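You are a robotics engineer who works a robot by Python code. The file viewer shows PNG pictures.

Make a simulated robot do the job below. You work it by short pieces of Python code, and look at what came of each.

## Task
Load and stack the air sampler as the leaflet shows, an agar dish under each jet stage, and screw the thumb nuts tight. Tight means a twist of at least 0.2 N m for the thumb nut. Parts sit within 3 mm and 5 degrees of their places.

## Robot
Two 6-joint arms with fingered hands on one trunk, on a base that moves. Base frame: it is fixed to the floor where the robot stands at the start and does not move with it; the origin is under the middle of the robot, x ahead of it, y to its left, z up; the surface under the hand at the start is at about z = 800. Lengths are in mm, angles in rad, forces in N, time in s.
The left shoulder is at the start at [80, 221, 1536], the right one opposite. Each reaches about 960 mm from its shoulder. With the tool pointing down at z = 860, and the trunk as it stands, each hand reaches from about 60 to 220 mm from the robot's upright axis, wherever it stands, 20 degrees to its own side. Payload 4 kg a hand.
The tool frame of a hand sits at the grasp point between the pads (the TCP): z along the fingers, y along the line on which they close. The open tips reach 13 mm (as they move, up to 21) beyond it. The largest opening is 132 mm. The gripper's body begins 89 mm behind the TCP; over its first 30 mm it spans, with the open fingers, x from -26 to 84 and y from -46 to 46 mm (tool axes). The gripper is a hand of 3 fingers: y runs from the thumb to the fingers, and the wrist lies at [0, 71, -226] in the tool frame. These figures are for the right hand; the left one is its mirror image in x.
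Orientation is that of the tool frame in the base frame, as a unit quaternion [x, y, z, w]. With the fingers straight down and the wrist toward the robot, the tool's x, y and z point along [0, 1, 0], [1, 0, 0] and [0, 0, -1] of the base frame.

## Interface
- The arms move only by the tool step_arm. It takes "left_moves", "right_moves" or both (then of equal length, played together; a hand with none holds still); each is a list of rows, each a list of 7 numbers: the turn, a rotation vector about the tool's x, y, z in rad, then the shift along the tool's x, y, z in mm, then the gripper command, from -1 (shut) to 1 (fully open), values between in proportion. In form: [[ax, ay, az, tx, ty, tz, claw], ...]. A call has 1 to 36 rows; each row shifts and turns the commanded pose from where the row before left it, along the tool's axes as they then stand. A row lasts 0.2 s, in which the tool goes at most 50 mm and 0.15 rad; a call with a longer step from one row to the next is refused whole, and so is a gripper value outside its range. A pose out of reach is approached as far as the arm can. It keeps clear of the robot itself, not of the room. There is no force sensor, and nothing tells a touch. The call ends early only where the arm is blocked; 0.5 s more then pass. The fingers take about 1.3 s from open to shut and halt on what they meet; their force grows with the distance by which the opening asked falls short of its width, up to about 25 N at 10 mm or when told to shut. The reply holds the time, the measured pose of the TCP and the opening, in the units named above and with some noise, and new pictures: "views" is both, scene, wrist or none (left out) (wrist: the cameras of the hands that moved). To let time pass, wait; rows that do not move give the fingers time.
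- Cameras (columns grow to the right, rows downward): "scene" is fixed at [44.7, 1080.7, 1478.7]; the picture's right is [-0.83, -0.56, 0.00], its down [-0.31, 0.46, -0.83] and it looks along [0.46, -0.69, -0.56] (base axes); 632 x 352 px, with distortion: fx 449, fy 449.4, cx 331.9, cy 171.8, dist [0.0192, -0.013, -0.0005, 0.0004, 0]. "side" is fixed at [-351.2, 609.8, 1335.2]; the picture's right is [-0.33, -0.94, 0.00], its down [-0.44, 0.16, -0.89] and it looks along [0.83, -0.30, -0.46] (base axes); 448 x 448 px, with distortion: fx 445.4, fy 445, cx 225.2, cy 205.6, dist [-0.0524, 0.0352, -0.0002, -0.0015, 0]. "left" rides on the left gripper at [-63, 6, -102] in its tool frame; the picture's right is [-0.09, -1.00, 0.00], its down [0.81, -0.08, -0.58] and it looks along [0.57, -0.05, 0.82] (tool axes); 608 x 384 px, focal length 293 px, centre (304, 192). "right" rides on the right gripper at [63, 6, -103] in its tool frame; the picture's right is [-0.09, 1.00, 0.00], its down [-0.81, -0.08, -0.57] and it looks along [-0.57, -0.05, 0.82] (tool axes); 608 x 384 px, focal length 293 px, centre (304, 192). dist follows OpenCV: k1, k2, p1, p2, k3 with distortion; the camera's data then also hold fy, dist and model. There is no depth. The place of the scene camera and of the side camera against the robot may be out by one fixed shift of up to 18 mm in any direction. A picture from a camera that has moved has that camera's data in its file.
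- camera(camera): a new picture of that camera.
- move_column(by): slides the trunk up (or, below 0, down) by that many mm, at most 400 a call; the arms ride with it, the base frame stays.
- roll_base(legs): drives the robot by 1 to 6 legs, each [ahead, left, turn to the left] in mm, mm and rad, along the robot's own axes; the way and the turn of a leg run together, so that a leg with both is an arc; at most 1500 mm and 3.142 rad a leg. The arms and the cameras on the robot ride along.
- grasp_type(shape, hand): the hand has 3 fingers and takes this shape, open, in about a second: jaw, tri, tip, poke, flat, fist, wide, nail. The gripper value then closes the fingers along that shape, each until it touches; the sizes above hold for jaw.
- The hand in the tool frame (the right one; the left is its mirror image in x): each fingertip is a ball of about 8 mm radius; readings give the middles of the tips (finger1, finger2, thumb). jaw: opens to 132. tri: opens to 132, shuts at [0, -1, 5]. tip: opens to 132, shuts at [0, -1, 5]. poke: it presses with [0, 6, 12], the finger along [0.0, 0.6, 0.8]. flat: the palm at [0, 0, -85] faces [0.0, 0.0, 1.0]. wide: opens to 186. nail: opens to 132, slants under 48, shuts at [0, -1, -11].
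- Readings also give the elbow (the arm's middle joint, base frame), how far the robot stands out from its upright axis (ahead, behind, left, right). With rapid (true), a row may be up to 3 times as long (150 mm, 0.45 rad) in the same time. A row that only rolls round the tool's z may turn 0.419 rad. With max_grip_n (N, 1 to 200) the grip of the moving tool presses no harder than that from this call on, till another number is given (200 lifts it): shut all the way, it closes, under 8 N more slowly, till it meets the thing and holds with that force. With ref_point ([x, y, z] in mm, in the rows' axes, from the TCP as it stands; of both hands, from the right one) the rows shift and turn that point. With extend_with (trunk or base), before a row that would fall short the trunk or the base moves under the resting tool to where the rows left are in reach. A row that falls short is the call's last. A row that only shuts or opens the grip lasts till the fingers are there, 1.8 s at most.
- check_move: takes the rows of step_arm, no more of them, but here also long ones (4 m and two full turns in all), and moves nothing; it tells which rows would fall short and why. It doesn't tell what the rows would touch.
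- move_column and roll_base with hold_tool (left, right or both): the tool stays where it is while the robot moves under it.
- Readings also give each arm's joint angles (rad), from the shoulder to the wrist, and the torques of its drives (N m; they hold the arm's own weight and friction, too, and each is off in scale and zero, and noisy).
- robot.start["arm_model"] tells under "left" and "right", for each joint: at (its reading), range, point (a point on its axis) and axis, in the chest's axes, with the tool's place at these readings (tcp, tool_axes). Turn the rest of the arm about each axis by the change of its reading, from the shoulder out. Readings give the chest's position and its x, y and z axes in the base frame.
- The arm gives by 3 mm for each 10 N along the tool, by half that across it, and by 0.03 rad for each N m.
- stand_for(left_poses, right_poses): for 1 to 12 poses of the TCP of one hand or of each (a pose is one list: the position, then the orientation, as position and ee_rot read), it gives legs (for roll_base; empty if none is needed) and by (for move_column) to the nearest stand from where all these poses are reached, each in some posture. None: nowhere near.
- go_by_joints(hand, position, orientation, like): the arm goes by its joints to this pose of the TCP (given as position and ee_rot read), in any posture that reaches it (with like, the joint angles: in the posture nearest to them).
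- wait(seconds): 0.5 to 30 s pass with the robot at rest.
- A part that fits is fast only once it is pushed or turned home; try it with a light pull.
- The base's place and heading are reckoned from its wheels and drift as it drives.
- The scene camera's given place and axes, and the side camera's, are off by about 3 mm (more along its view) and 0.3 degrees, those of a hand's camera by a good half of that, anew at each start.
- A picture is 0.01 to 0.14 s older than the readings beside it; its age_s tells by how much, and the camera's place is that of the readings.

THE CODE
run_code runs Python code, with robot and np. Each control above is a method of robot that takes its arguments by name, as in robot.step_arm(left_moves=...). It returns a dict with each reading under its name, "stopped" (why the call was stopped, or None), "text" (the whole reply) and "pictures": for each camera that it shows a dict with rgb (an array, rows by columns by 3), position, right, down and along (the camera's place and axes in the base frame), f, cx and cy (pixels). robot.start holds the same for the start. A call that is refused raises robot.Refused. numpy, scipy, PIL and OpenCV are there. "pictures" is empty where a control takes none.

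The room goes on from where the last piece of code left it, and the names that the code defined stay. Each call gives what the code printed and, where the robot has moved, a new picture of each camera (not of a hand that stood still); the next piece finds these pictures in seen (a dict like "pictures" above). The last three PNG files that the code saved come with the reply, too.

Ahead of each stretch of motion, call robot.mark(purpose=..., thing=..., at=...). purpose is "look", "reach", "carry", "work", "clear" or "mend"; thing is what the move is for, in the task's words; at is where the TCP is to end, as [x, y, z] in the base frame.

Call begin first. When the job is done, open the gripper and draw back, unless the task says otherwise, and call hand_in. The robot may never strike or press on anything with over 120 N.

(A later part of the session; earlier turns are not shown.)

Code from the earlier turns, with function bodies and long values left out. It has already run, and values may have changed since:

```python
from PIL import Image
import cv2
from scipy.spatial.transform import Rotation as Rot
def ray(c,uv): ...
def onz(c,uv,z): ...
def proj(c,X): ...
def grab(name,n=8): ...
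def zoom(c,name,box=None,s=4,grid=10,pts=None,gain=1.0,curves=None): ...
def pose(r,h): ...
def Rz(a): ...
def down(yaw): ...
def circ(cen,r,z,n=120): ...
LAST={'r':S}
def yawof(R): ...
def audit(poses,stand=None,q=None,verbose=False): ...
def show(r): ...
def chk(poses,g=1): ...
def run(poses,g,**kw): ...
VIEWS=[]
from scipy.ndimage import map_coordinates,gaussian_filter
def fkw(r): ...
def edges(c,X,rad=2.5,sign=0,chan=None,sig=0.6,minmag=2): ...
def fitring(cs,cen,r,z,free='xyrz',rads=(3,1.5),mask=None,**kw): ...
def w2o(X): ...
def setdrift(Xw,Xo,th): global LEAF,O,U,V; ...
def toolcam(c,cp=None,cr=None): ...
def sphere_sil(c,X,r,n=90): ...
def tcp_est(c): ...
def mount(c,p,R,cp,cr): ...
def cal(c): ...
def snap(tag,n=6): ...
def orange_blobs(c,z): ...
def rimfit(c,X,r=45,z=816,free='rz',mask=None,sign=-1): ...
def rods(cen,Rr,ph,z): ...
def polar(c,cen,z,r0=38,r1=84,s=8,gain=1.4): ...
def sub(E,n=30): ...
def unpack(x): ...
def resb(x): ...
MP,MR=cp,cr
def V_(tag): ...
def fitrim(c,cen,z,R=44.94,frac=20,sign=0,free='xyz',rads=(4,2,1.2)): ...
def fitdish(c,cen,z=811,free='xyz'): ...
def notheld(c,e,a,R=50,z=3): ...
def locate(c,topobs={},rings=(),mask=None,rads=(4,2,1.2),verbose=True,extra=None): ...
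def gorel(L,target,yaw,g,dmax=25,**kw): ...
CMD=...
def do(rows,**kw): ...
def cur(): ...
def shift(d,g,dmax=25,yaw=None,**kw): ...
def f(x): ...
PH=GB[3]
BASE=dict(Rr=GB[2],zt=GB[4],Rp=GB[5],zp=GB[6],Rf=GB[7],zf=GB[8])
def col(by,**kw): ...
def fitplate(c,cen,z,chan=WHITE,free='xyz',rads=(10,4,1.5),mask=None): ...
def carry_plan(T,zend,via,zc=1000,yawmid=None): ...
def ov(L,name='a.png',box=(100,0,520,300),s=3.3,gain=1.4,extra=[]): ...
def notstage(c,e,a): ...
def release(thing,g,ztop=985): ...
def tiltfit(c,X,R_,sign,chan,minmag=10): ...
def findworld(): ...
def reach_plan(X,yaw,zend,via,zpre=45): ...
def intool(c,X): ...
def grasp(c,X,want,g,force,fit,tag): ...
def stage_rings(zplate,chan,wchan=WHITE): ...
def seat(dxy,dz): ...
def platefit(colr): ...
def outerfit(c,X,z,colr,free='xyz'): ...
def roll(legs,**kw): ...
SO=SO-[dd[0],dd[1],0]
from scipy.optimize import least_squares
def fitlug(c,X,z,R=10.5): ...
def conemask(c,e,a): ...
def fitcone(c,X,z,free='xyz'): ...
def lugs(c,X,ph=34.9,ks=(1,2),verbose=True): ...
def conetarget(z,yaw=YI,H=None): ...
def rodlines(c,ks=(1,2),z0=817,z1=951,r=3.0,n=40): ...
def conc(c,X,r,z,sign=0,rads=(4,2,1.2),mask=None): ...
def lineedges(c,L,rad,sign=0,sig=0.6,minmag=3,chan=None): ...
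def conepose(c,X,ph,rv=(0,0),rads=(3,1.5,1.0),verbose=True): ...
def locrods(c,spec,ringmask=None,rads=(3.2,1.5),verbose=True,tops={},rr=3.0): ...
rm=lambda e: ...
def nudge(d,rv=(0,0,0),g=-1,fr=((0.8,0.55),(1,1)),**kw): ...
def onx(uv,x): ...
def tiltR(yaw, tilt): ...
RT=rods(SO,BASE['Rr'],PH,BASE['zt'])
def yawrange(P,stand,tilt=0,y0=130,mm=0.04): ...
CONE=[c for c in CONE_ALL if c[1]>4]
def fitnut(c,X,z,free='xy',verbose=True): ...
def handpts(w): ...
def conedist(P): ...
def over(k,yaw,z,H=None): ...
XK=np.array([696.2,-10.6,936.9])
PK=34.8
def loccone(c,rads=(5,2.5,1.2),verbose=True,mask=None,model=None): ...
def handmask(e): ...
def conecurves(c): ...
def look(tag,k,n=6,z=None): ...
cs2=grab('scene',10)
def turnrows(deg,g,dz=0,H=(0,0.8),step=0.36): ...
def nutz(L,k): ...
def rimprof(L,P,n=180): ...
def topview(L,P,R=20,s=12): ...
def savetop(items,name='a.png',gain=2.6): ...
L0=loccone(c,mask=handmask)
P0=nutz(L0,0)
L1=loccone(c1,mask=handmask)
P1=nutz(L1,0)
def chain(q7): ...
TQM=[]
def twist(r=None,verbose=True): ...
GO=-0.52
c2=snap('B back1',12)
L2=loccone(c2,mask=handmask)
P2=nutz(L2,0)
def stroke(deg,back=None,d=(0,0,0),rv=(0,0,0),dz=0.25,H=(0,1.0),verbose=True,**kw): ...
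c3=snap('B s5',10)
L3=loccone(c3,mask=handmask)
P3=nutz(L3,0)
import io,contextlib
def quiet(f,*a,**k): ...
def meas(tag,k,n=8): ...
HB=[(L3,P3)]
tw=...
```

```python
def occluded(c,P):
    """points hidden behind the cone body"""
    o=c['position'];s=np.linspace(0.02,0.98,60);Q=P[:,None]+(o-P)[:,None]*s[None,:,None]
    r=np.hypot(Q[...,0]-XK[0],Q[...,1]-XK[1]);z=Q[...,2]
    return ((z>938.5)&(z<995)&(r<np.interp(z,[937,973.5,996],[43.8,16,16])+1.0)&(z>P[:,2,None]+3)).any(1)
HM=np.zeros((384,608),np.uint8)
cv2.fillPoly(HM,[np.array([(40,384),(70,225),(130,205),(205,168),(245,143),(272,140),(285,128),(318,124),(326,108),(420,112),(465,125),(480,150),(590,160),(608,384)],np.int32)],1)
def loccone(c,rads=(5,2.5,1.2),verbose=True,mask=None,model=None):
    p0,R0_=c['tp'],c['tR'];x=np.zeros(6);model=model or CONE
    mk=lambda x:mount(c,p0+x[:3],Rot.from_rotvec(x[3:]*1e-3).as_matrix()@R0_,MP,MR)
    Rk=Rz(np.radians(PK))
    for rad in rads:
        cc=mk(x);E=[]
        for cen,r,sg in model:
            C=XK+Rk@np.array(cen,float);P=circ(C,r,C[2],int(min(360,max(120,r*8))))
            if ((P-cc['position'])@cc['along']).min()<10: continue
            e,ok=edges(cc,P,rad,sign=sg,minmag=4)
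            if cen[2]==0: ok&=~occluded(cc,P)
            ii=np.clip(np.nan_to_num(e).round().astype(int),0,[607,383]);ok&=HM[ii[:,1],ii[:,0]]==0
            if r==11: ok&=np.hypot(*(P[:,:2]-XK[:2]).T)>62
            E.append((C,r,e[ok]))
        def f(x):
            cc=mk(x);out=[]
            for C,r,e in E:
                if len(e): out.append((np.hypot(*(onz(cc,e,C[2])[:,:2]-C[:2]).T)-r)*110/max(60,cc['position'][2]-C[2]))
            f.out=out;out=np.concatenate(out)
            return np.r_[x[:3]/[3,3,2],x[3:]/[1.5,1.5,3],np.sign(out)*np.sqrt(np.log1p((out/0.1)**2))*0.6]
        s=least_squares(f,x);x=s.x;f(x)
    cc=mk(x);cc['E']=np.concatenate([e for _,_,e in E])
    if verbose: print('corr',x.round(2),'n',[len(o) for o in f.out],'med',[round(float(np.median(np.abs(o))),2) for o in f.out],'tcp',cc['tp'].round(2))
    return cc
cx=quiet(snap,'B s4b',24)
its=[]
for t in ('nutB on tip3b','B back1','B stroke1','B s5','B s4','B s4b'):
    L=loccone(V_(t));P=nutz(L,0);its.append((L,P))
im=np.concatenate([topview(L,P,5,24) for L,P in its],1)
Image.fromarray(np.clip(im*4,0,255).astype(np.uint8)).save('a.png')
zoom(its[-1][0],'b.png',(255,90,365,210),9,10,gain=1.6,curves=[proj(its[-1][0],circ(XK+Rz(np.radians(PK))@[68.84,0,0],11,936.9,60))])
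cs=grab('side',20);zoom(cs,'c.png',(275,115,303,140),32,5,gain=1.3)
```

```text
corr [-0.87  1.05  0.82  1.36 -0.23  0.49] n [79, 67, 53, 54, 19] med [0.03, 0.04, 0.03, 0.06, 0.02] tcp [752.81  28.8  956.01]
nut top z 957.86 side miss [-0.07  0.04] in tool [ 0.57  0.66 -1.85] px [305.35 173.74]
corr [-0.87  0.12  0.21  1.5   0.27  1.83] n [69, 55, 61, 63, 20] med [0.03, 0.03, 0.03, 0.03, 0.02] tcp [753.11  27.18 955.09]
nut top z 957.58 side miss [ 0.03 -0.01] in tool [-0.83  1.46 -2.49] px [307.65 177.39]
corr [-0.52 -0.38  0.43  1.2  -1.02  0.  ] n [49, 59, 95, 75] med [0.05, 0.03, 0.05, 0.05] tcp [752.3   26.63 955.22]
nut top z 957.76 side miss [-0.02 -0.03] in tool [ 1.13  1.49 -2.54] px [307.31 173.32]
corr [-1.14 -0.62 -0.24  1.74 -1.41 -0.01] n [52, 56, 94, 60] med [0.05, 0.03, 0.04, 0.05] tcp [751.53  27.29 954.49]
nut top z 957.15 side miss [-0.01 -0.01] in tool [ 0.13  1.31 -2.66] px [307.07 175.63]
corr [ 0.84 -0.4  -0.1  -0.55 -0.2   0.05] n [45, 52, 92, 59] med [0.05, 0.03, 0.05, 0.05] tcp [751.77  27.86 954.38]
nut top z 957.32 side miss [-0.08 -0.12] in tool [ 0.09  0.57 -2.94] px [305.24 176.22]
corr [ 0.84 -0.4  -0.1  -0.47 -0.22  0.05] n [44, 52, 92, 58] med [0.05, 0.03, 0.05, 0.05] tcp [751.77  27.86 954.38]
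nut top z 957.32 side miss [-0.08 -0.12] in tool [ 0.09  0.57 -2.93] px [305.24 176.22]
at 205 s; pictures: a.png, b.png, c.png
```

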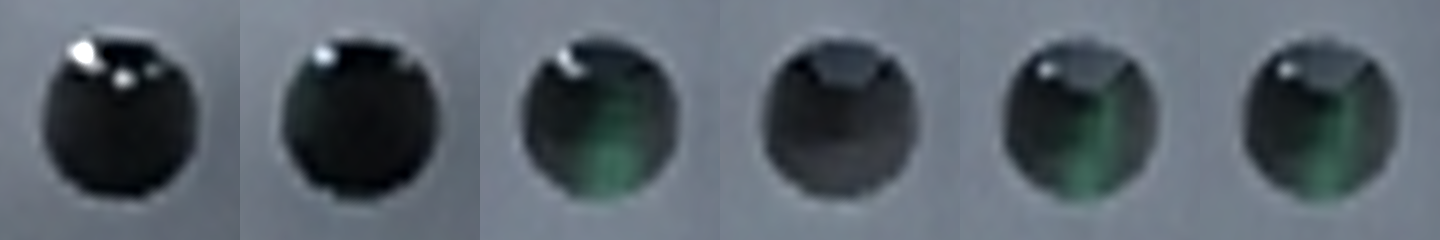

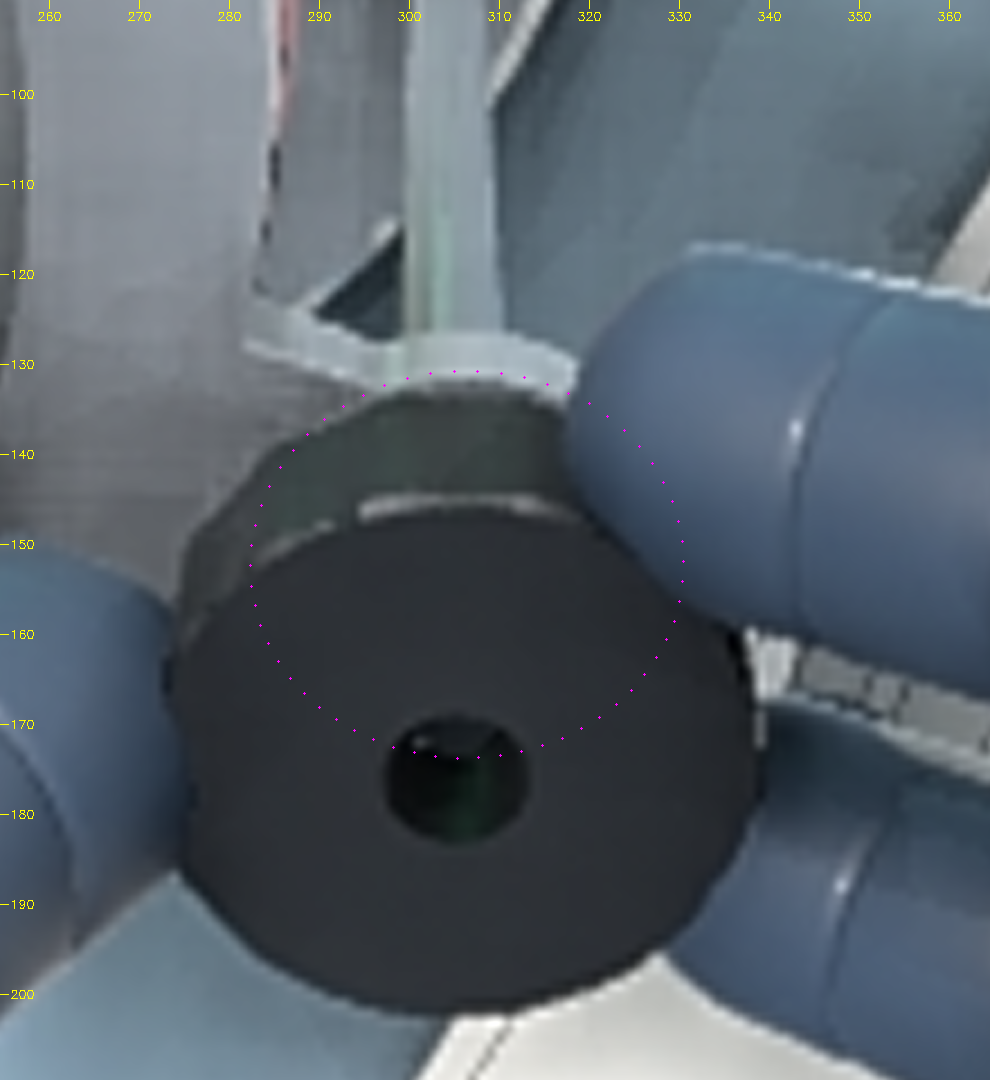

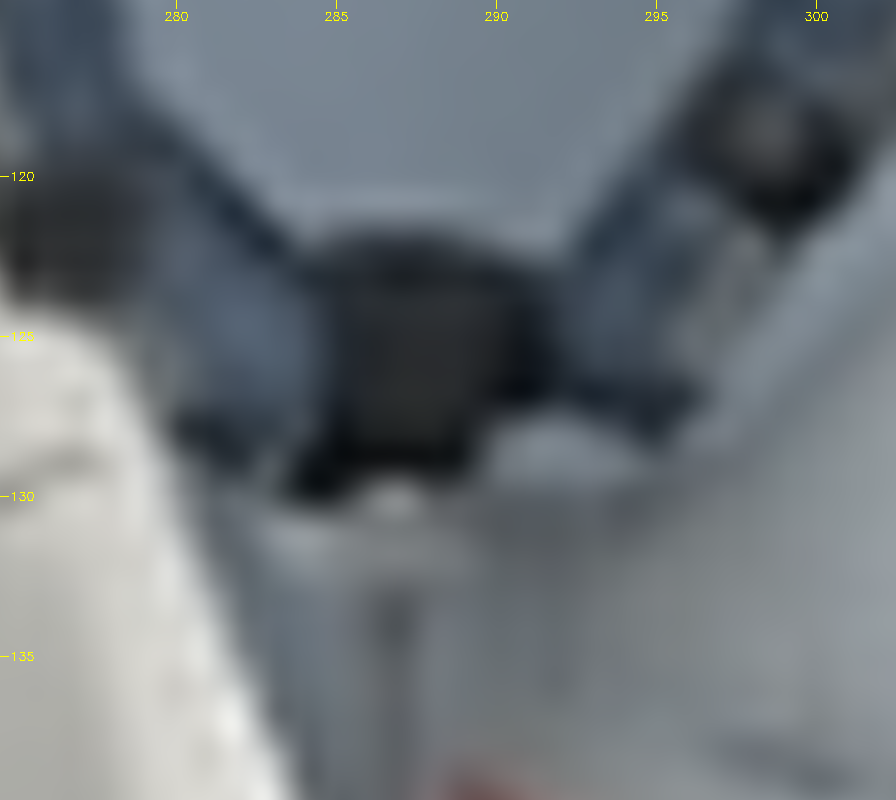

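```python
def saveholes(its,name='a.png'):
    im=np.clip(np.concatenate([topview(L,P,5,24) for L,P in its],1)*4,0,255).astype(np.uint8).copy()
    for y in range(60,140,20): im[y,::6]=(255,0,255)
    Image.fromarray(im).save(name)
HB=its[-3:-1]
for i in range(4):
    tw=quiet(stroke,96,96,d=(0,0,-0.1));L,P=meas('B s%d'%(5+i),0,12);HB.append((L,P))
    if tw>0.33: break
saveholes(HB);savetop(HB[-3:],'b.png')
cs=grab('side',20);zoom(cs,'c.png',(275,115,303,140),24,5,gain=1.3)
```

```text
B s5 t 210.1 z 956.68 tool [ 0.11  1.08 -2.68] miss 0.04 twist 0.11 yaw 61.85 tcp [751.6  27.5 954. ] odo [-0.  -1.3  0.3] tips [[12.4, 15.1], [-11.6, 17.7], [0.4, -18.0]] None
B s6 t 215.3 z 956.55 tool [ 0.02 -0.11 -2.7 ] miss 0.09 twist 0.17 yaw 61.72 tcp [752.1  28.5 953.8] odo [ 0.  -0.5  0.1] tips [[12.4, 13.9], [-12.6, 15.7], [0.1, -18.8]] None
B s7 t 219.9 z 956.44 tool [ 0.   -0.35 -2.44] miss 0.09 twist 0.10 yaw 61.79 tcp [752.2  28.7 954. ] odo [ 0.4 -0.4 -0.1] tips [[12.4, 13.9], [-12.1, 15.7], [-0.6, -19.8]] None
B s8 t 224.5 z 956.28 tool [ 0.43 -0.88 -2.47] miss 0.09 twist 0.15 yaw 61.90 tcp [752.8  29.  953.8] odo [ 0.7 -0.8  0. ] tips [[12.4, 13.9], [-11.8, 14.5], [-0.6, -19.8]] None
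at 224 s; pictures: scene, side, a.png, b.png, c.png
```

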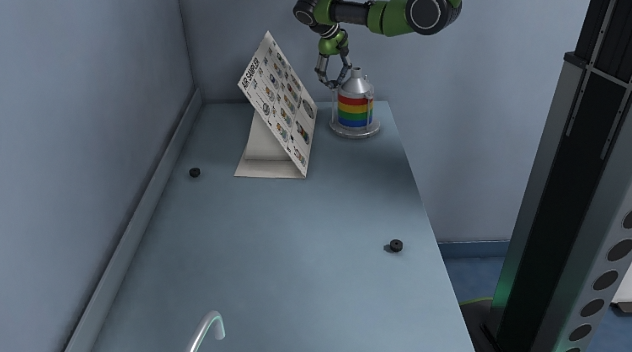

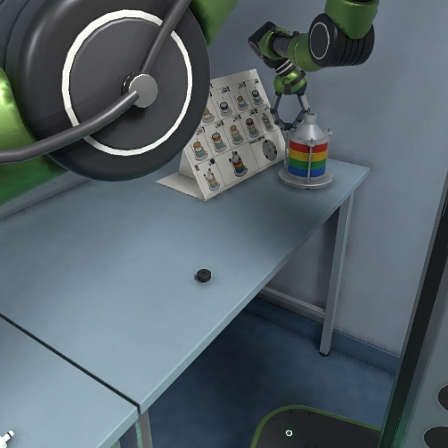

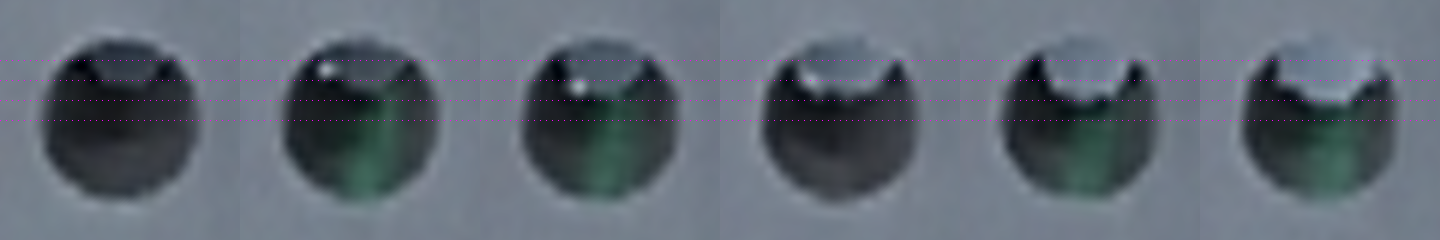

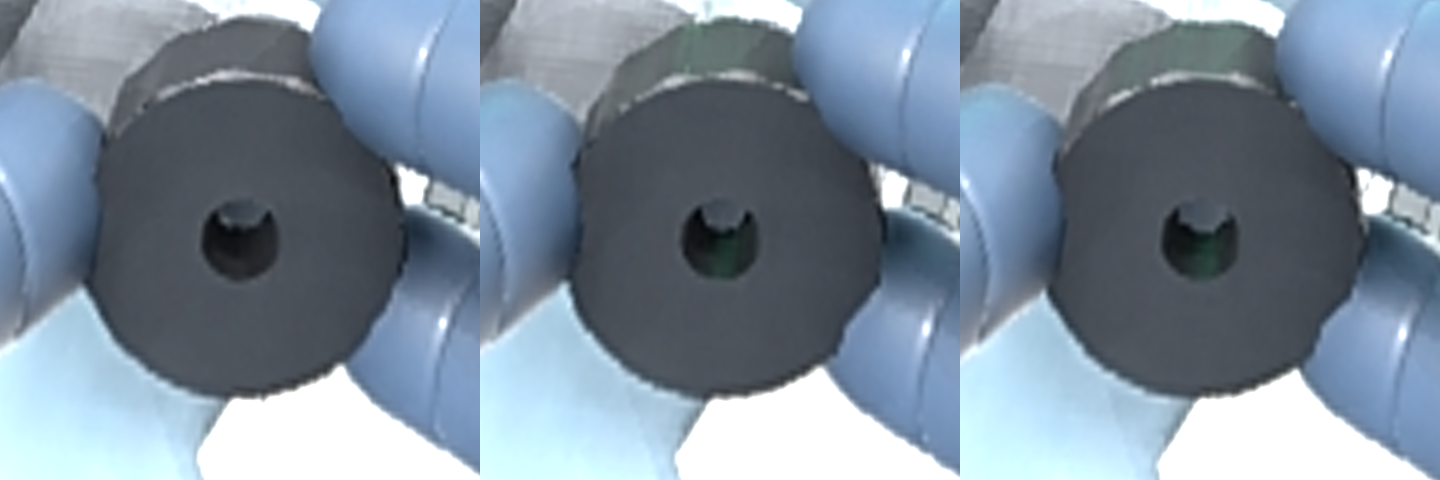

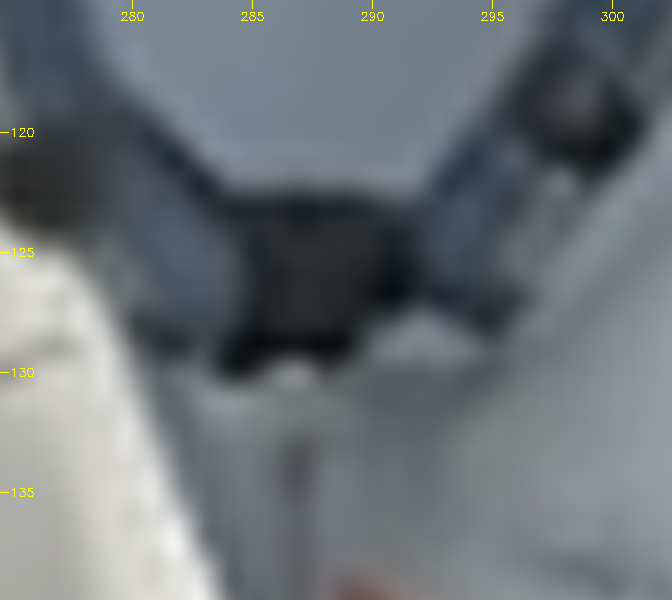

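```python
print((pose(LAST['r'],'right')[0]-CMD['p']).round(1))
def fb(L,P,gain=0.7,want=(0.1,1.1)):
    e=intool(L,P)[:2]-want;d=L['tR']@np.r_[e*gain,0];return np.array([d[0],d[1],0])
for i in range(4):
    tw=quiet(stroke,96,96,d=fb(*HB[-1])+[0,0,-0.05]);L,P=meas('B s%d'%(9+i),0,12);HB.append((L,P))
    print('   meas-cmd',(pose(LAST['r'],'right')[0]-CMD['p']).round(1))
    if tw>0.3: break
saveholes(HB[-6:]);savetop(HB[-3:],'b.png')
cs=grab('side',20);zoom(cs,'c.png',(275,115,303,140),24,5,gain=1.3)
```

```text
[-0.2  3.2 -0.9]
B s9 t 229.3 z 955.84 tool [-0.2   0.08 -2.14] miss 0.07 twist 0.16 yaw 61.80 tcp [751.8  28.5 953.7] odo [-0.4 -0.6 -0.9] tips [[12.4, 13.9], [-12.2, 15.7], [0.6, -18.6]] None
   meas-cmd [ 1.3  3.  -1. ]
B s10 t 234.3 z 955.48 tool [-1.35 -0.39 -1.9 ] miss 0.00 twist -0.01 yaw 61.62 tcp [751.   29.5 953.6] odo [-0.3  0.1 -0.4] tips [[11.9, 12.3], [-11.8, 15.6], [0.1, -20.3]] None
   meas-cmd [ 0.3  3.7 -1.4]
B s11 t 239.1 z 957.34 tool [-0.17 -0.1  -3.81] miss 0.54 twist 0.22 yaw 61.78 tcp [751.6  28.2 953.5] odo [ 1.1 -0.7 -0.4] tips [[12.6, 13.1], [-11.8, 15.6], [-0.5, -19.0]] None
   meas-cmd [-0.8  4.3 -0.1]
Traceback (most recent call last):
  File "code22", line 34, in fitring
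    s=least_squares(f,x[fi],loss='cauchy',f_scale=0.25);x[fi]=s.x
  File "code22", line 33, in f
    return np.concatenate([np.hypot(*(onz(c,e,xx[3])[:,:2]-xx[:2]).T)-xx[2] for c,e in zip(cs,E)])
                                      ~~~^^^^^^^^^^^
  File "code2", line 15, in onz
    r=ray(c,uv); p=np.array(c['position'])
  File "code2", line 10, in ray
    n=cv2.undistortPoints(np.array(uv,float).reshape(-1,1,2),K,d).reshape(-1,2)
      ~~~~~~~~~~~~~~~~~~~^^^^^^^^^^^^^^^^^^^^^^^^^^^^^^^^^^^^^^^^
cv2.error: OpenCV(4.12.0) /io/opencv/modules/calib3d/src/undistort.dispatch.cpp:347: error: (-215:Assertion failed) CV_IS_MAT(_src) && CV_IS_MAT(_dst) && (_src->rows == 1 || _src->cols == 1) && (_dst->rows == 1 || _dst->cols == 1) && _src->cols + _src->rows - 1 == _dst->rows + _dst->cols - 1 && (CV_MAT_TYPE(_src->type) == CV_32FC2 || CV_MAT_TYPE(_src->type) == CV_64FC2) && (CV_MAT_TYPE(_dst->type) == CV_32FC2 || CV_MAT_TYPE(_dst->type) == CV_64FC2) in function 'cvUndistortPointsInternal'
at 244 s; pictures: scene, side
```

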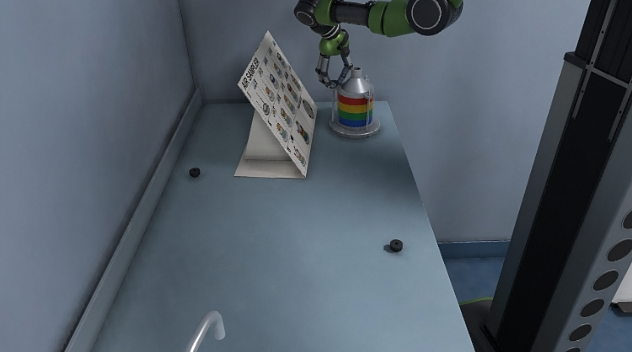

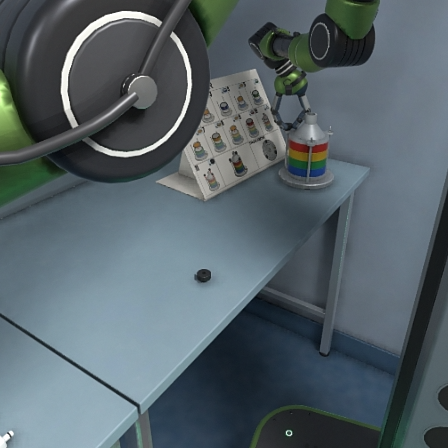

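```python
show(LAST['r']);twist();print(LAST['r']['text'].split('\n')[0:2],(pose(LAST['r'],'right')[0]-CMD['p']).round(1))
def nutz(L,k,z0=956.0):
    """nut top from its far rim (smooth circle) and the far half of the bore"""
    P=np.array([RT[k][0],RT[k][1],z0]);xh=L['tR'][:,0]
    for rad in (4,2,1.2):
        Q=circ(P,13.35,P[2],180);e,ok=edges(L,Q,rad,sign=0,minmag=4,sig=0.5);cs_=((Q-P)@xh)/13.35;sy=((Q-P)@L['tR'][:,1])/13.35
        ok&=(cs_<-0.35)&(sy<0.55);e=e[ok]
        def f(x): return np.r_[np.hypot(*(onz(L,e,x[0])[:,:2]-P[:2]-x[1]*L['tR'][:2,1]).T)-13.35]
        s=least_squares(f,[P[2],0],loss='cauchy',f_scale=0.08);P[2]=s.x[0]
    P=P+s.x[1]*np.r_[L['tR'][:2,1],0]
    print('nut top z %.2f side %.2f n %d'%(P[2],s.x[1],len(e)),'in tool',intool(L,P).round(2));return P
its=[]
for t in ('B stroke1','B s4','B s6','B s8','B s9','B s10','B s11','B s12'):
    L=loccone(V_(t),verbose=False);P=nutz(L,0);its.append((L,P))
saveholes(its[-6:]);savetop(its[-3:],'b.png')
cs=grab('side',20);zoom(cs,'c.png',(275,115,303,140),24,5,gain=1.3)
```

```text
t 244.0 stop None p [749.9  29.1 952.9] yaw 62.09 z [ 0.001  -0.0044 -1.    ] w 18.7 tips [[11.0, 8.3, 3.7], [-11.8, 17.6, 6.4], [-0.4, -19.3, 2.3]] 
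 q [0.864, 0.208, 0.0, 1.347, -0.639, -1.85, -1.185] tq [2.89, 14.97, 0.92, 6.05, -1.85, -0.82, 0.15] chest [110.3, 186.5, 1581.7]
dtau [-1.5  -0.68  0.08] M [ 1.68 -0.01  0.1 ] weights [ 0.16 -0.37  1.01] twist 0.10 Fx~-0.0
['time: 244.0', 'left_position: [-220.6, 893.5, 1051.1]'] [-1.1  5.3 -1.7]
nut top z 957.69 side -0.09 n 51 in tool [ 1.13  1.44 -2.47]
nut top z 957.19 side -0.18 n 51 in tool [ 0.08  0.53 -2.81]
nut top z 956.48 side -0.07 n 51 in tool [ 0.01 -0.09 -2.64]
nut top z 956.16 side -0.14 n 51 in tool [ 0.42 -0.93 -2.35]
nut top z 955.82 side -0.09 n 51 in tool [-0.2   0.05 -2.12]
nut top z 955.48 side -0.07 n 51 in tool [-1.35 -0.47 -1.9 ]
nut top z 956.77 side -0.58 n 51 in tool [-0.22 -0.14 -3.24]
nut top z 957.90 side -1.02 n 31 in tool [-1.76 -0.61 -5.22]
at 244 s; pictures: a.png, b.png, c.png
```

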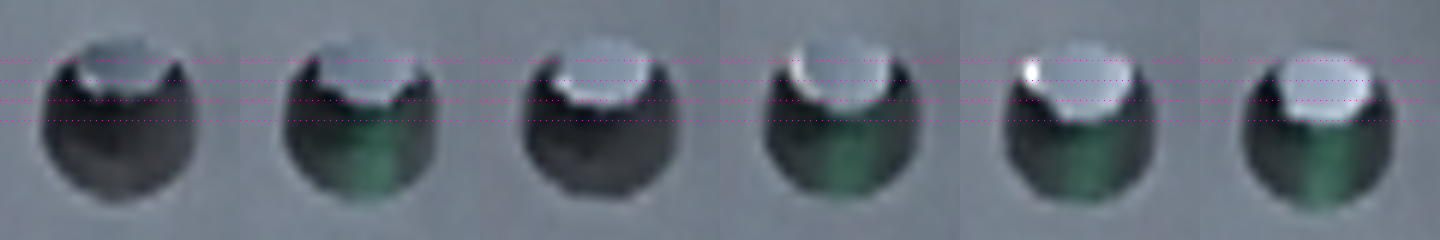

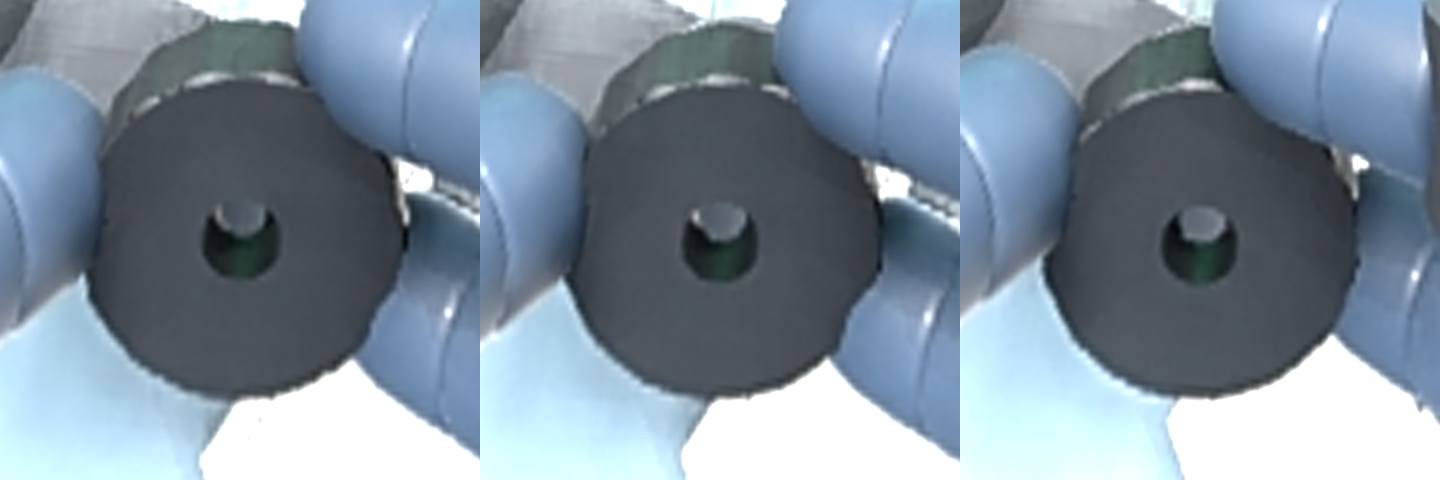

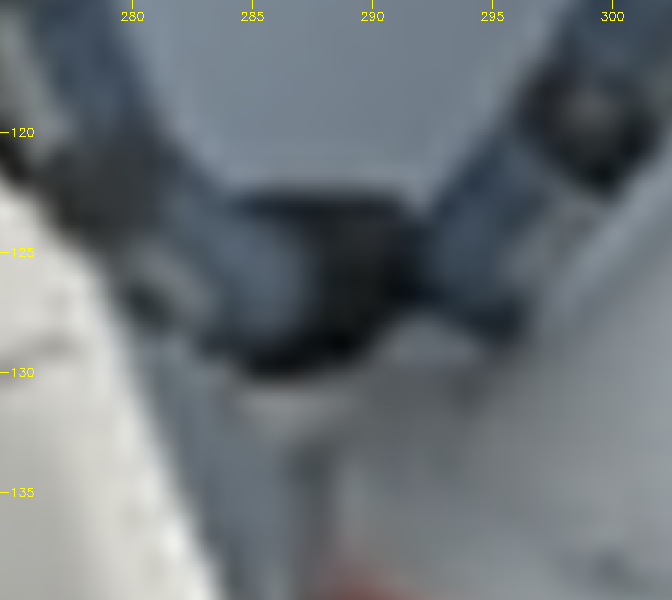

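```python
def locall(c,k,rads=(6,2.5,1.2),verbose=True,yawsd=40,shaft=(825,915)):
    p0,R0_=c['tp'],c['tR'];x=np.zeros(6)
    mk=lambda x:mount(c,p0+x[:3],Rot.from_rotvec(x[3:]*1e-3).as_matrix()@R0_,MP,MR)
    Rk=Rz(np.radians(PK));cc=loccone(c,verbose=False,rads=(8,4,2));x=np.r_[cc['tp']-p0,Rot.from_matrix(cc['tR']@R0_.T).as_rotvec()*1e3]
    for rad in rads:
        cc=mk(x);E=[];EL=[]
        for cen,r,sg in CONE:
            C=XK+Rk@np.array(cen,float);P=circ(C,r,C[2],int(min(360,max(120,r*8))))
            if ((P-cc['position'])@cc['along']).min()<10: continue
            e,ok=edges(cc,P,rad if r==11 else min(rad,2),sign=sg,minmag=4)
            if cen[2]==0: ok&=~occluded(cc,P)
            ii=np.clip(np.nan_to_num(e).round().astype(int),0,[607,383]);ok&=HM[ii[:,1],ii[:,0]]==0
            if r==11: ok&=np.hypot(*(P[:,:2]-XK[:2]).T)>62
            E.append((C,r,e[ok]))
        if shaft:
            for sd in (0,1):
                Ln=rodlines(cc,(k,),*shaft,n=40)[sd];e,ok,_,_=lineedges(cc,Ln,min(rad,4),minmag=5);EL.append((sd,e[ok]))
        def f(x):
            cc=mk(x);out=[]
            for C,r,e in E:
                if len(e): out.append((np.hypot(*(onz(cc,e,C[2])[:,:2]-C[:2]).T)-r)*110/max(60,cc['position'][2]-C[2]))
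            for sd,e in EL:
                if len(e):
                    d=ray(cc,e)[:,:2];d/=np.linalg.norm(d,axis=1)[:,None];v=RT[k][:2]-cc['position'][:2]
                    out.append(v[0]*d[:,1]-v[1]*d[:,0]-3*(1 if sd==0 else -1))
            f.out=out;out=np.concatenate(out)
            return np.r_[x[:3]/[6,6,2],x[3:]/[1.5,1.5,yawsd],np.sign(out)*np.sqrt(np.log1p((out/0.1)**2))*0.6]
        s=least_squares(f,x);x=s.x;f(x)
    cc=mk(x)
    if verbose: print('corr',x.round(2),'n',[len(o) for o in f.out],'med',[round(float(np.median(np.abs(o))),2) for o in f.out],'tcp',cc['tp'].round(2))
    return cc
L=its[-1][0]
zoom(L,'a.png',(200,0,400,210),5,10,gain=1.5,curves=[proj(L,l) for l in rodlines(L,(0,))]+[proj(L,circ(SO,BASE['Rf'],BASE['zf'],240))]+conecurves(L))
c_now=grab('scene',12);c_side=grab('side',12)
a=np.concatenate([np.asarray(cs2['rgb'])[55:145,315:400],np.asarray(c_now['rgb'])[55:145,315:400]],1);zoom({'rgb':a},'b.png',None,8,10,gain=1.3)
```

```text
at 244 s; pictures: a.png, b.png
```

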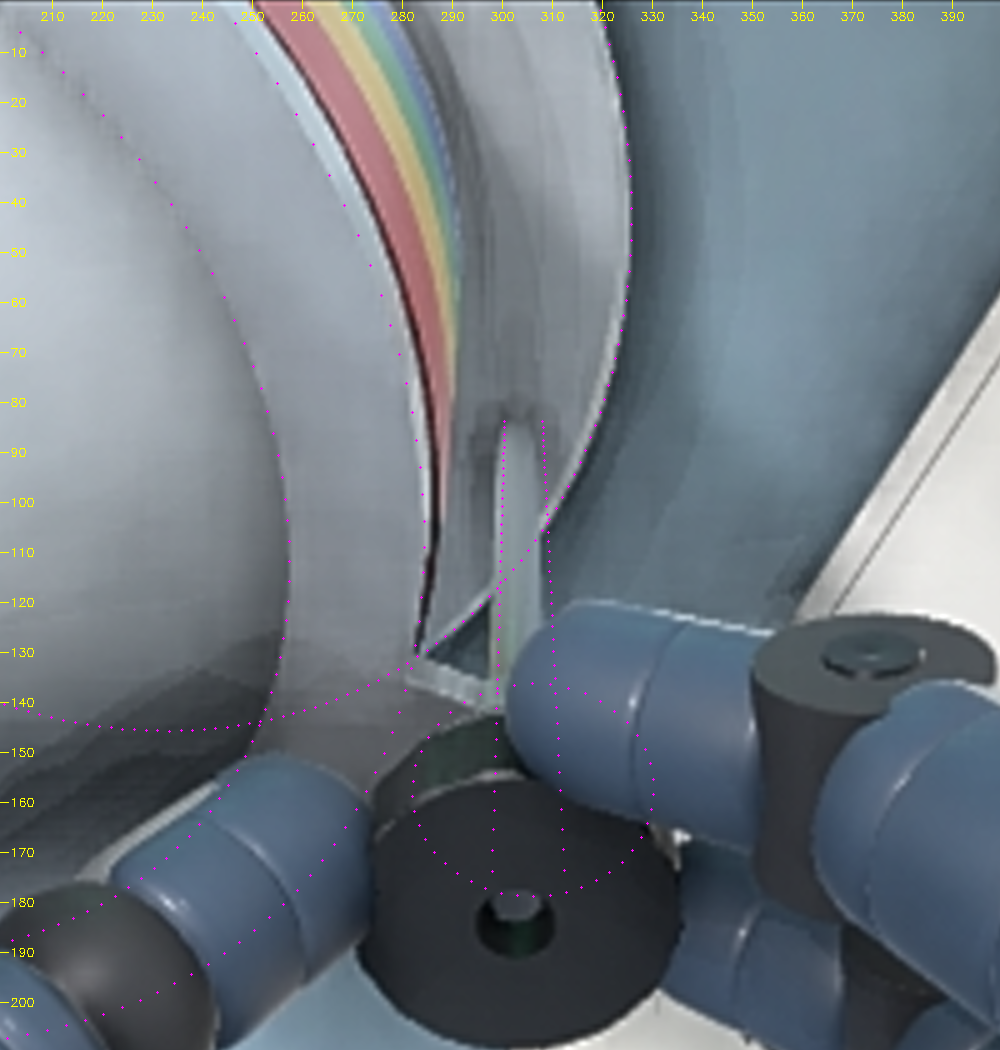

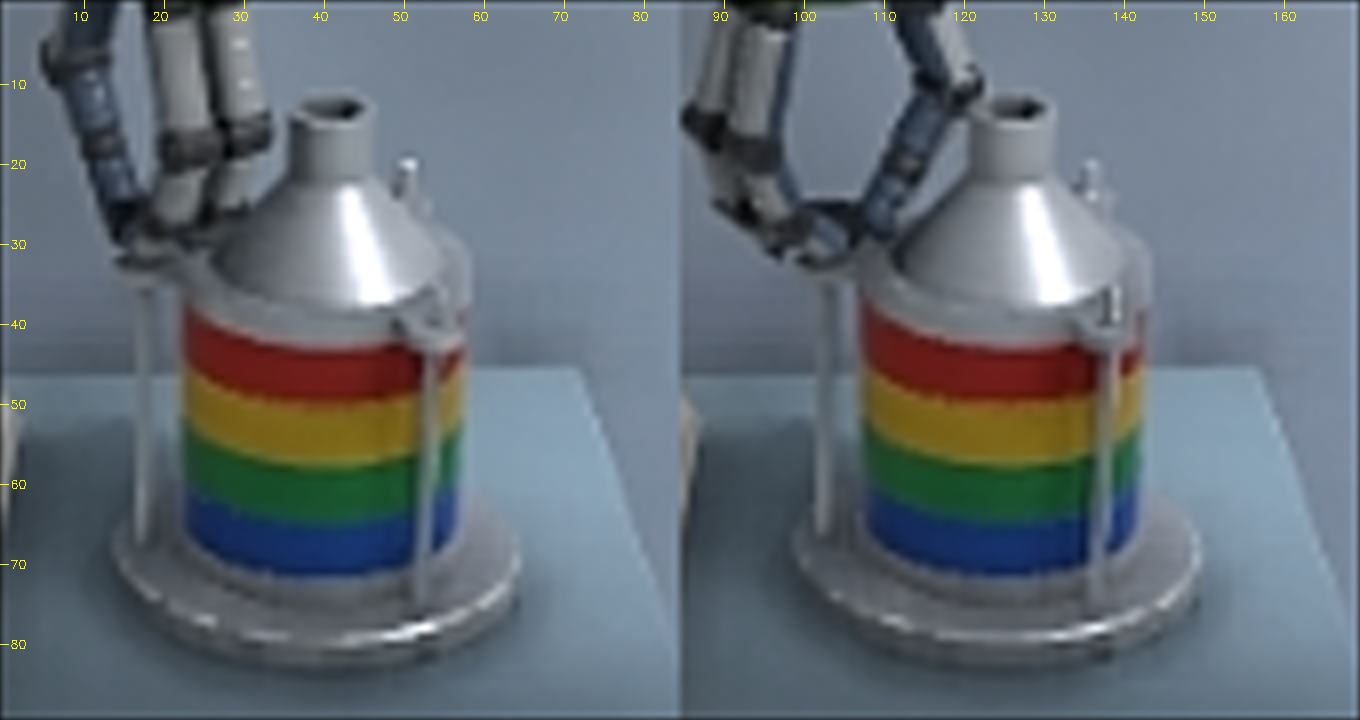

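```python
def nutxy(L,z,P0):
    P=np.array([P0[0],P0[1],z],float);xh=L['tR'][:,0];yh=L['tR'][:,1]
    for rad in (6,2.5,1.2):
        Q=circ(P,13.35,z,180);e,ok=edges(L,Q,rad,sign=0,minmag=4,sig=0.5);cs_=((Q-P)@xh)/13.35;sy=((Q-P)@yh)/13.35
        ok&=(cs_<-0.35)&(sy<0.5)&(sy>-0.8);e1=e[ok]
        e2=np.zeros((0,2))
        if rad<3:
            Q=circ(P,3.3,z,60);e,ok=edges(L,Q,rad,sign=1,minmag=3,sig=0.5);e2=e[ok&(((Q-P)@xh)<0.8)]
        def f(x):
            r=np.hypot(*(onz(L,e1,z)[:,:2]-x).T)-13.35
            return np.r_[r,np.hypot(*(onz(L,e2,z)[:,:2]-x).T)-3.3] if len(e2) else r
        P[:2]=least_squares(f,P[:2],loss='cauchy',f_scale=0.08).x
    return P
def roddepth(L,P):
    im=topview(L,P,5,24).mean(2);yy,xx=(np.mgrid[:240,:240]-120)/24.
    pr=gaussian_filter(im[:,108:133].mean(1),2.5);d=-np.gradient(pr);j=70+d[70:160].argmax()
    off=(120-j)/24+2.15 # rod-top centre toward the camera
    v=L['position']-P;return off/np.hypot(v[0],v[1])*v[2]/(1-off/np.hypot(v[0],v[1])),j
its2=[]
for t in ('B stroke1','B s4','B s5','B s6','B s7','B s8','B s9','B s10','B s11','B s12'):
    L=loccone(V_(t),verbose=False);z=956
    P=quiet(nutz,L,0);P=onz(L,proj(L,P),z);P=nutxy(L,z,P);d,j=roddepth(L,P);print(t,'depth %.2f'%d,j,'tool',intool(L,P).round(2));its2.append((L,P))
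saveholes(its2[-6:])
La=locall(V_('B s12'),0,shaft=(825,900));print(quiet(nutz,La,0))
La1=locall(V_('B s10'),0);print(quiet(nutz,La1,0))
La1=locall(V_('B s11'),0);print(quiet(nutz,La1,0))
```

```text
B stroke1 depth 7.11 73 tool [-0.11  1.4  -0.78]
B s4 depth 5.91 87 tool [-0.83  0.48 -1.62]
B s5 depth 5.61 91 tool [-0.42  1.02 -2.  ]
B s6 depth 5.51 92 tool [-0.36 -0.13 -2.15]
B s7 depth 4.93 100 tool [-0.29 -0.36 -1.99]
B s8 depth 4.79 103 tool [ 0.28 -0.89 -2.19]
B s9 depth 4.49 106 tool [-0.09  0.11 -2.3 ]
B s10 depth 3.99 113 tool [-0.97 -0.39 -2.42]
B s11 depth 3.75 116 tool [-0.88 -0.18 -2.47]
B s12 depth 3.70 114 tool [-3.37 -0.81 -3.32]
corr [-1.32  2.59  0.19  0.48 -0.78 40.86] n [40, 55, 90, 48, 33, 39] med [0.06, 0.05, 0.05, 0.06, 0.1, 0.1] tcp [748.64  31.15 952.68]
[752.04262526  28.53753924 954.91854741]
corr [-0.27  0.09 -0.37  0.16  1.23 -0.37] n [52, 57, 88, 53, 37, 40] med [0.09, 0.03, 0.05, 0.08, 0.1, 0.1] tcp [751.04  29.49 953.58]
[751.99385182  28.44508227 955.50359117]
corr [ 0.28  0.43 -0.44 -0.06  0.75 20.26] n [47, 57, 89, 52, 34, 39] med [0.07, 0.05, 0.04, 0.09, 0.1, 0.09] tcp [750.84  29.34 953.53]
[751.99833722  28.4496286  955.1952737 ]
at 244 s; pictures: a.png
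```

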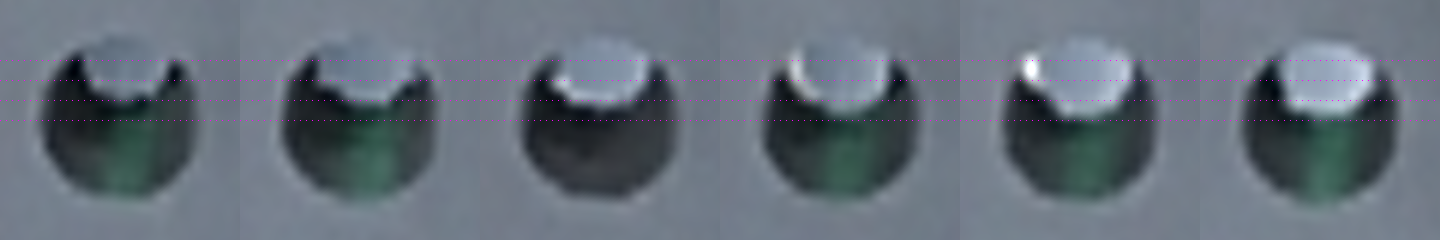

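```python
def resync(c,L):
    """move the sampler model so that it matches the arm's readings"""
    global SO,PH,XK,PK,RT
    th=np.radians((yawof(c['tR'])-yawof(L['tR'])+180)%360-180);Rr=Rz(th)
    f=lambda X:(Rr@(np.r_[X[:2],0]-np.r_[L['tp'][:2],0]))[:2]+c['tp'][:2]
    SO=np.r_[f(SO),SO[2:]];XK=np.r_[f(XK),XK[2]];PH+=th;PK+=np.degrees(th);RT=rods(SO,BASE['Rr'],PH,BASE['zt'])
    print('SO',SO.round(2),'PH %.2f'%np.degrees(PH),'RT',RT.round(1).tolist())
SO_old,PH_old=SO.copy(),PH
c=V_('B s12');resync(c,La)
pm,Rm=pose(LAST['r'],'right');CMD['p']=(pm+c['tp'])/2;CMD['R']=down(62.0)
def spin(deg,g,step=0.4):
    n=int(np.ceil(abs(np.radians(deg))/step-1e-6));return [[0,0,float(np.radians(deg)/n),0,0,0,g] for i in range(n)]
d=np.array([RT[0][0],RT[0][1],953.8])-CMD['p'];print(d)
t=CMD['R'].T@d
do([[0,0,0,*map(float,t),GO]]+spin(-78,GO),views='none')
c=snap('B back',12);L=locall(c,0,shaft=None);P=nutz(L,0,955);twist()
zoom(L,'a.png',(130,0,480,230),3.4,20,gain=1.6,curves=conecurves(L),pts=proj(L,P))
```

```text
SO [695.26 -11.27   0.  ] PH 32.59 RT [[753.2, 25.8, 951.2], [634.2, 20.4, 951.2], [698.4, -80.0, 951.2]]
[ 3.31315893 -3.03893107  1.1067796 ]
t 245.5 stop None p [752.9  24.5 954.5] yaw 140.16 z [ 8.0e-04 -1.8e-03 -1.0e+00] w 32.6 tips [[11.8, 24.5, 5.0], [-11.8, 24.3, 5.2], [-0.4, -24.7, 3.6]] 
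 q [0.923, -0.019, 0.0, 1.625, -0.447, -1.052, -2.407] tq [-0.69, 9.95, 1.95, 7.38, -0.26, 0.37, 0.28] chest [108.6, 186.1, 1581.4]
 meas-cmd [-0.3 -1.3  0.7] [-0.0018 -0.0008  0.0028]
tcp est [752.5  24.5 954.4] z [ 5.0e-04 -2.4e-03 -1.0e+00] yaw 140.10
corr [-1.54  0.84  0.59  2.69  3.22 -4.55] n [94, 99, 43, 41] med [0.03, 0.06, 0.02, 0.02] tcp [751.    25.36 955.01]
nut top z 954.44 side -1.55 n 23 in tool [-1.78 -2.99  0.56]
dtau [ 0.02 -0.03  0.21] M [ 0.05 -0.06  0.22] weights [-0.34 -0.27  1.14] twist 0.24 Fx~-0.3
at 246 s; pictures: scene, right, side, a.png
```

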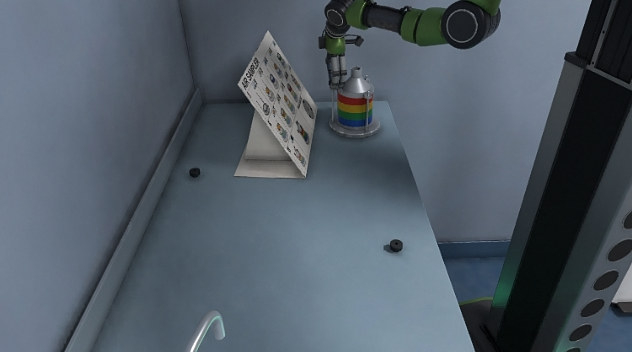

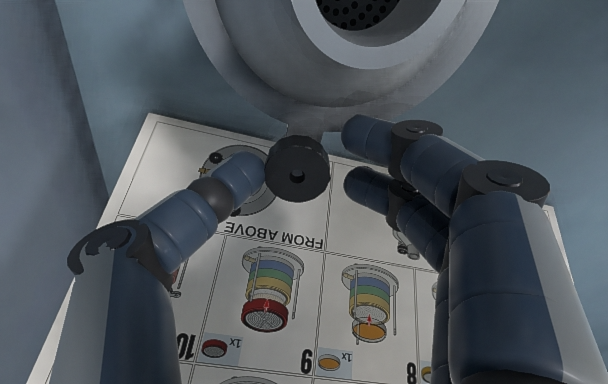

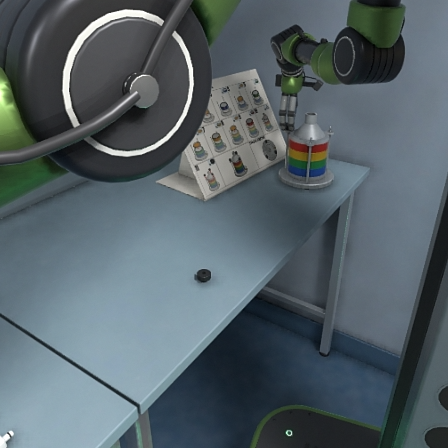

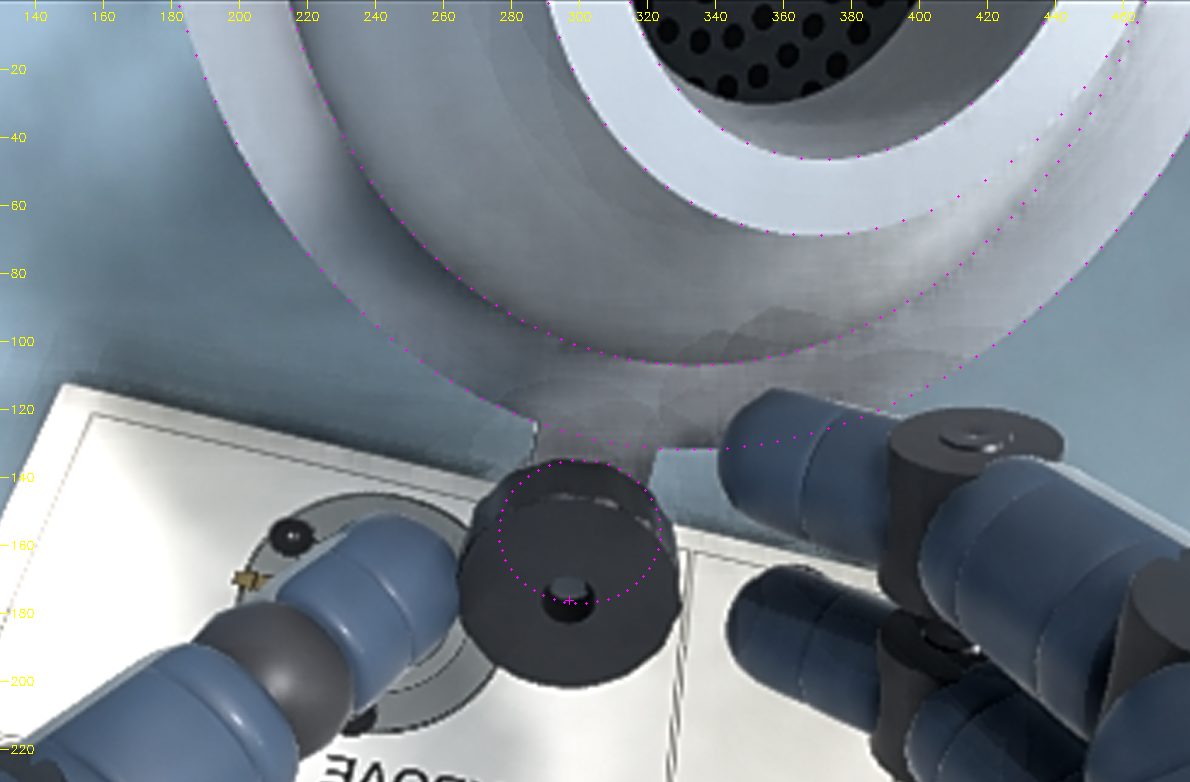

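```python
def locnut(c,k,z0=955.2,shaft=None,rads=(7,2.5,1.2),verbose=True,zsd=3):
    p0,R0_=c['tp'],c['tR']
    mk=lambda x:mount(c,p0+x[:3],Rot.from_rotvec(x[3:6]*1e-3).as_matrix()@R0_,MP,MR)
    Rk=Rz(np.radians(PK));cc=loccone(c,verbose=False,rads=(10,5,2));x=np.r_[cc['tp']-p0,Rot.from_matrix(cc['tR']@R0_.T).as_rotvec()*1e3,z0]
    for rad in rads:
        cc=mk(x);E=[];EL=[]
        for cen,r,sg in CONE:
            C=XK+Rk@np.array(cen,float);P=circ(C,r,C[2],int(min(360,max(120,r*8))))
            if ((P-cc['position'])@cc['along']).min()<10: continue
            e,ok=edges(cc,P,rad if r==11 else min(rad,2),sign=sg,minmag=4)
            if cen[2]==0: ok&=~occluded(cc,P)
            ii=np.clip(np.nan_to_num(e).round().astype(int),0,[607,383]);ok&=HM[ii[:,1],ii[:,0]]==0
            if r==11: ok&=(np.hypot(*(P[:,:2]-XK[:2]).T)>62)&(np.hypot(*(C-RT[k])[:2])>20)&(rad<3)
            E.append((C,r,e[ok]))
        P=np.array([RT[k][0],RT[k][1],x[6]]);Q=circ(P,13.35,x[6],180);e,ok=edges(cc,Q,rad,sign=1,minmag=4,sig=0.5)
        a,b=((Q-P)@cc['tR'][:,:2]/13.35).T;en=e[ok&(a<-0.4)&(b<0.55)]
        Q=circ(P,3.3,x[6],60);e,ok=edges(cc,Q,rad,sign=1,minmag=3,sig=0.5);eh=e[ok&((Q-P)@cc['tR'][:,0]<0.5)&(rad<3)]
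        if shaft:
            for sd in (0,1):
                Ln=rodlines(cc,(k,),*shaft,n=40)[sd];e,ok,_,_=lineedges(cc,Ln,min(rad,4),minmag=5);EL.append((sd,e[ok]))
        def f(x):
            cc=mk(x);out=[]
            for C,r,e in E+[(np.r_[P[:2],x[6]],13.35,en),(np.r_[P[:2],x[6]],3.3,eh)]:
                if len(e): out.append((np.hypot(*(onz(cc,e,C[2])[:,:2]-C[:2]).T)-r)*110/max(60,cc['position'][2]-C[2]))
            for sd,e in EL:
                if len(e):
                    d=ray(cc,e)[:,:2];d/=np.linalg.norm(d,axis=1)[:,None];v=RT[k][:2]-cc['position'][:2]
                    out.append(v[0]*d[:,1]-v[1]*d[:,0]-3*(1 if sd==0 else -1))
            f.out=out;out=np.concatenate(out);sc=0.1 if rad<3 else 0.6
            return np.r_[x[:3]/[8,8,2],x[3:6]/[1.5,1.5,40],(x[6]-z0)/zsd,np.sign(out)*np.sqrt(np.log1p((out/sc)**2))*0.6]
        s=least_squares(f,x);x=s.x;f(x)
    cc=mk(x);P=np.array([RT[k][0],RT[k][1],x[6]])
    if verbose: print('corr',x[:6].round(2),'nut z %.2f'%x[6],'tool',intool(cc,P).round(2),'n',[len(o) for o in f.out],'med',[round(float(np.median(np.abs(o))),2) for o in f.out])
    return cc,P
L,P=locnut(c,0);print(roddepth(L,P))
zoom(L,'a.png',(230,90,380,220),8,10,gain=1.8,curves=conecurves(L)+[proj(L,circ(P,13.35,P[2])),proj(L,circ(P,3.3,P[2],40))])
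for t in ('B s10','B s12'): locnut(V_(t),0,shaft=(825,900))
locnut(V_('B back1'),0,z0=957.5);
```

```text
corr [-2.45  2.17  0.6   2.62  3.22 19.88] nut z 955.15 tool [-1.27 -3.02 -0.14] n [96, 99, 44, 41, 50, 32] med [0.03, 0.06, 0.02, 0.03, 0.04, 0.04]
(np.float64(3.835574957787379), np.int64(116))
corr [  0.94  -2.54  -0.38   0.27   1.45 -40.35] nut z 955.42 tool [-1.4  -0.42 -1.85] n [52, 58, 89, 54, 50, 33, 37, 40] med [0.06, 0.03, 0.04, 0.07, 0.05, 0.04, 0.1, 0.12]
corr [ 0.02 -0.03  0.19  0.49 -0.82 -0.37] nut z 954.97 tool [-4.18 -0.9  -2.28] n [40, 57, 90, 45, 50, 33, 33, 39] med [0.06, 0.07, 0.05, 0.04, 0.05, 0.04, 0.11, 0.11]
corr [  0.28  -2.61   0.21   1.63   0.16 -38.55] nut z 957.54 tool [-0.8   1.47 -2.45] n [68, 55, 61, 64, 19, 50, 33] med [0.03, 0.02, 0.03, 0.03, 0.02, 0.04, 0.03]
at 246 s; pictures: a.png
```

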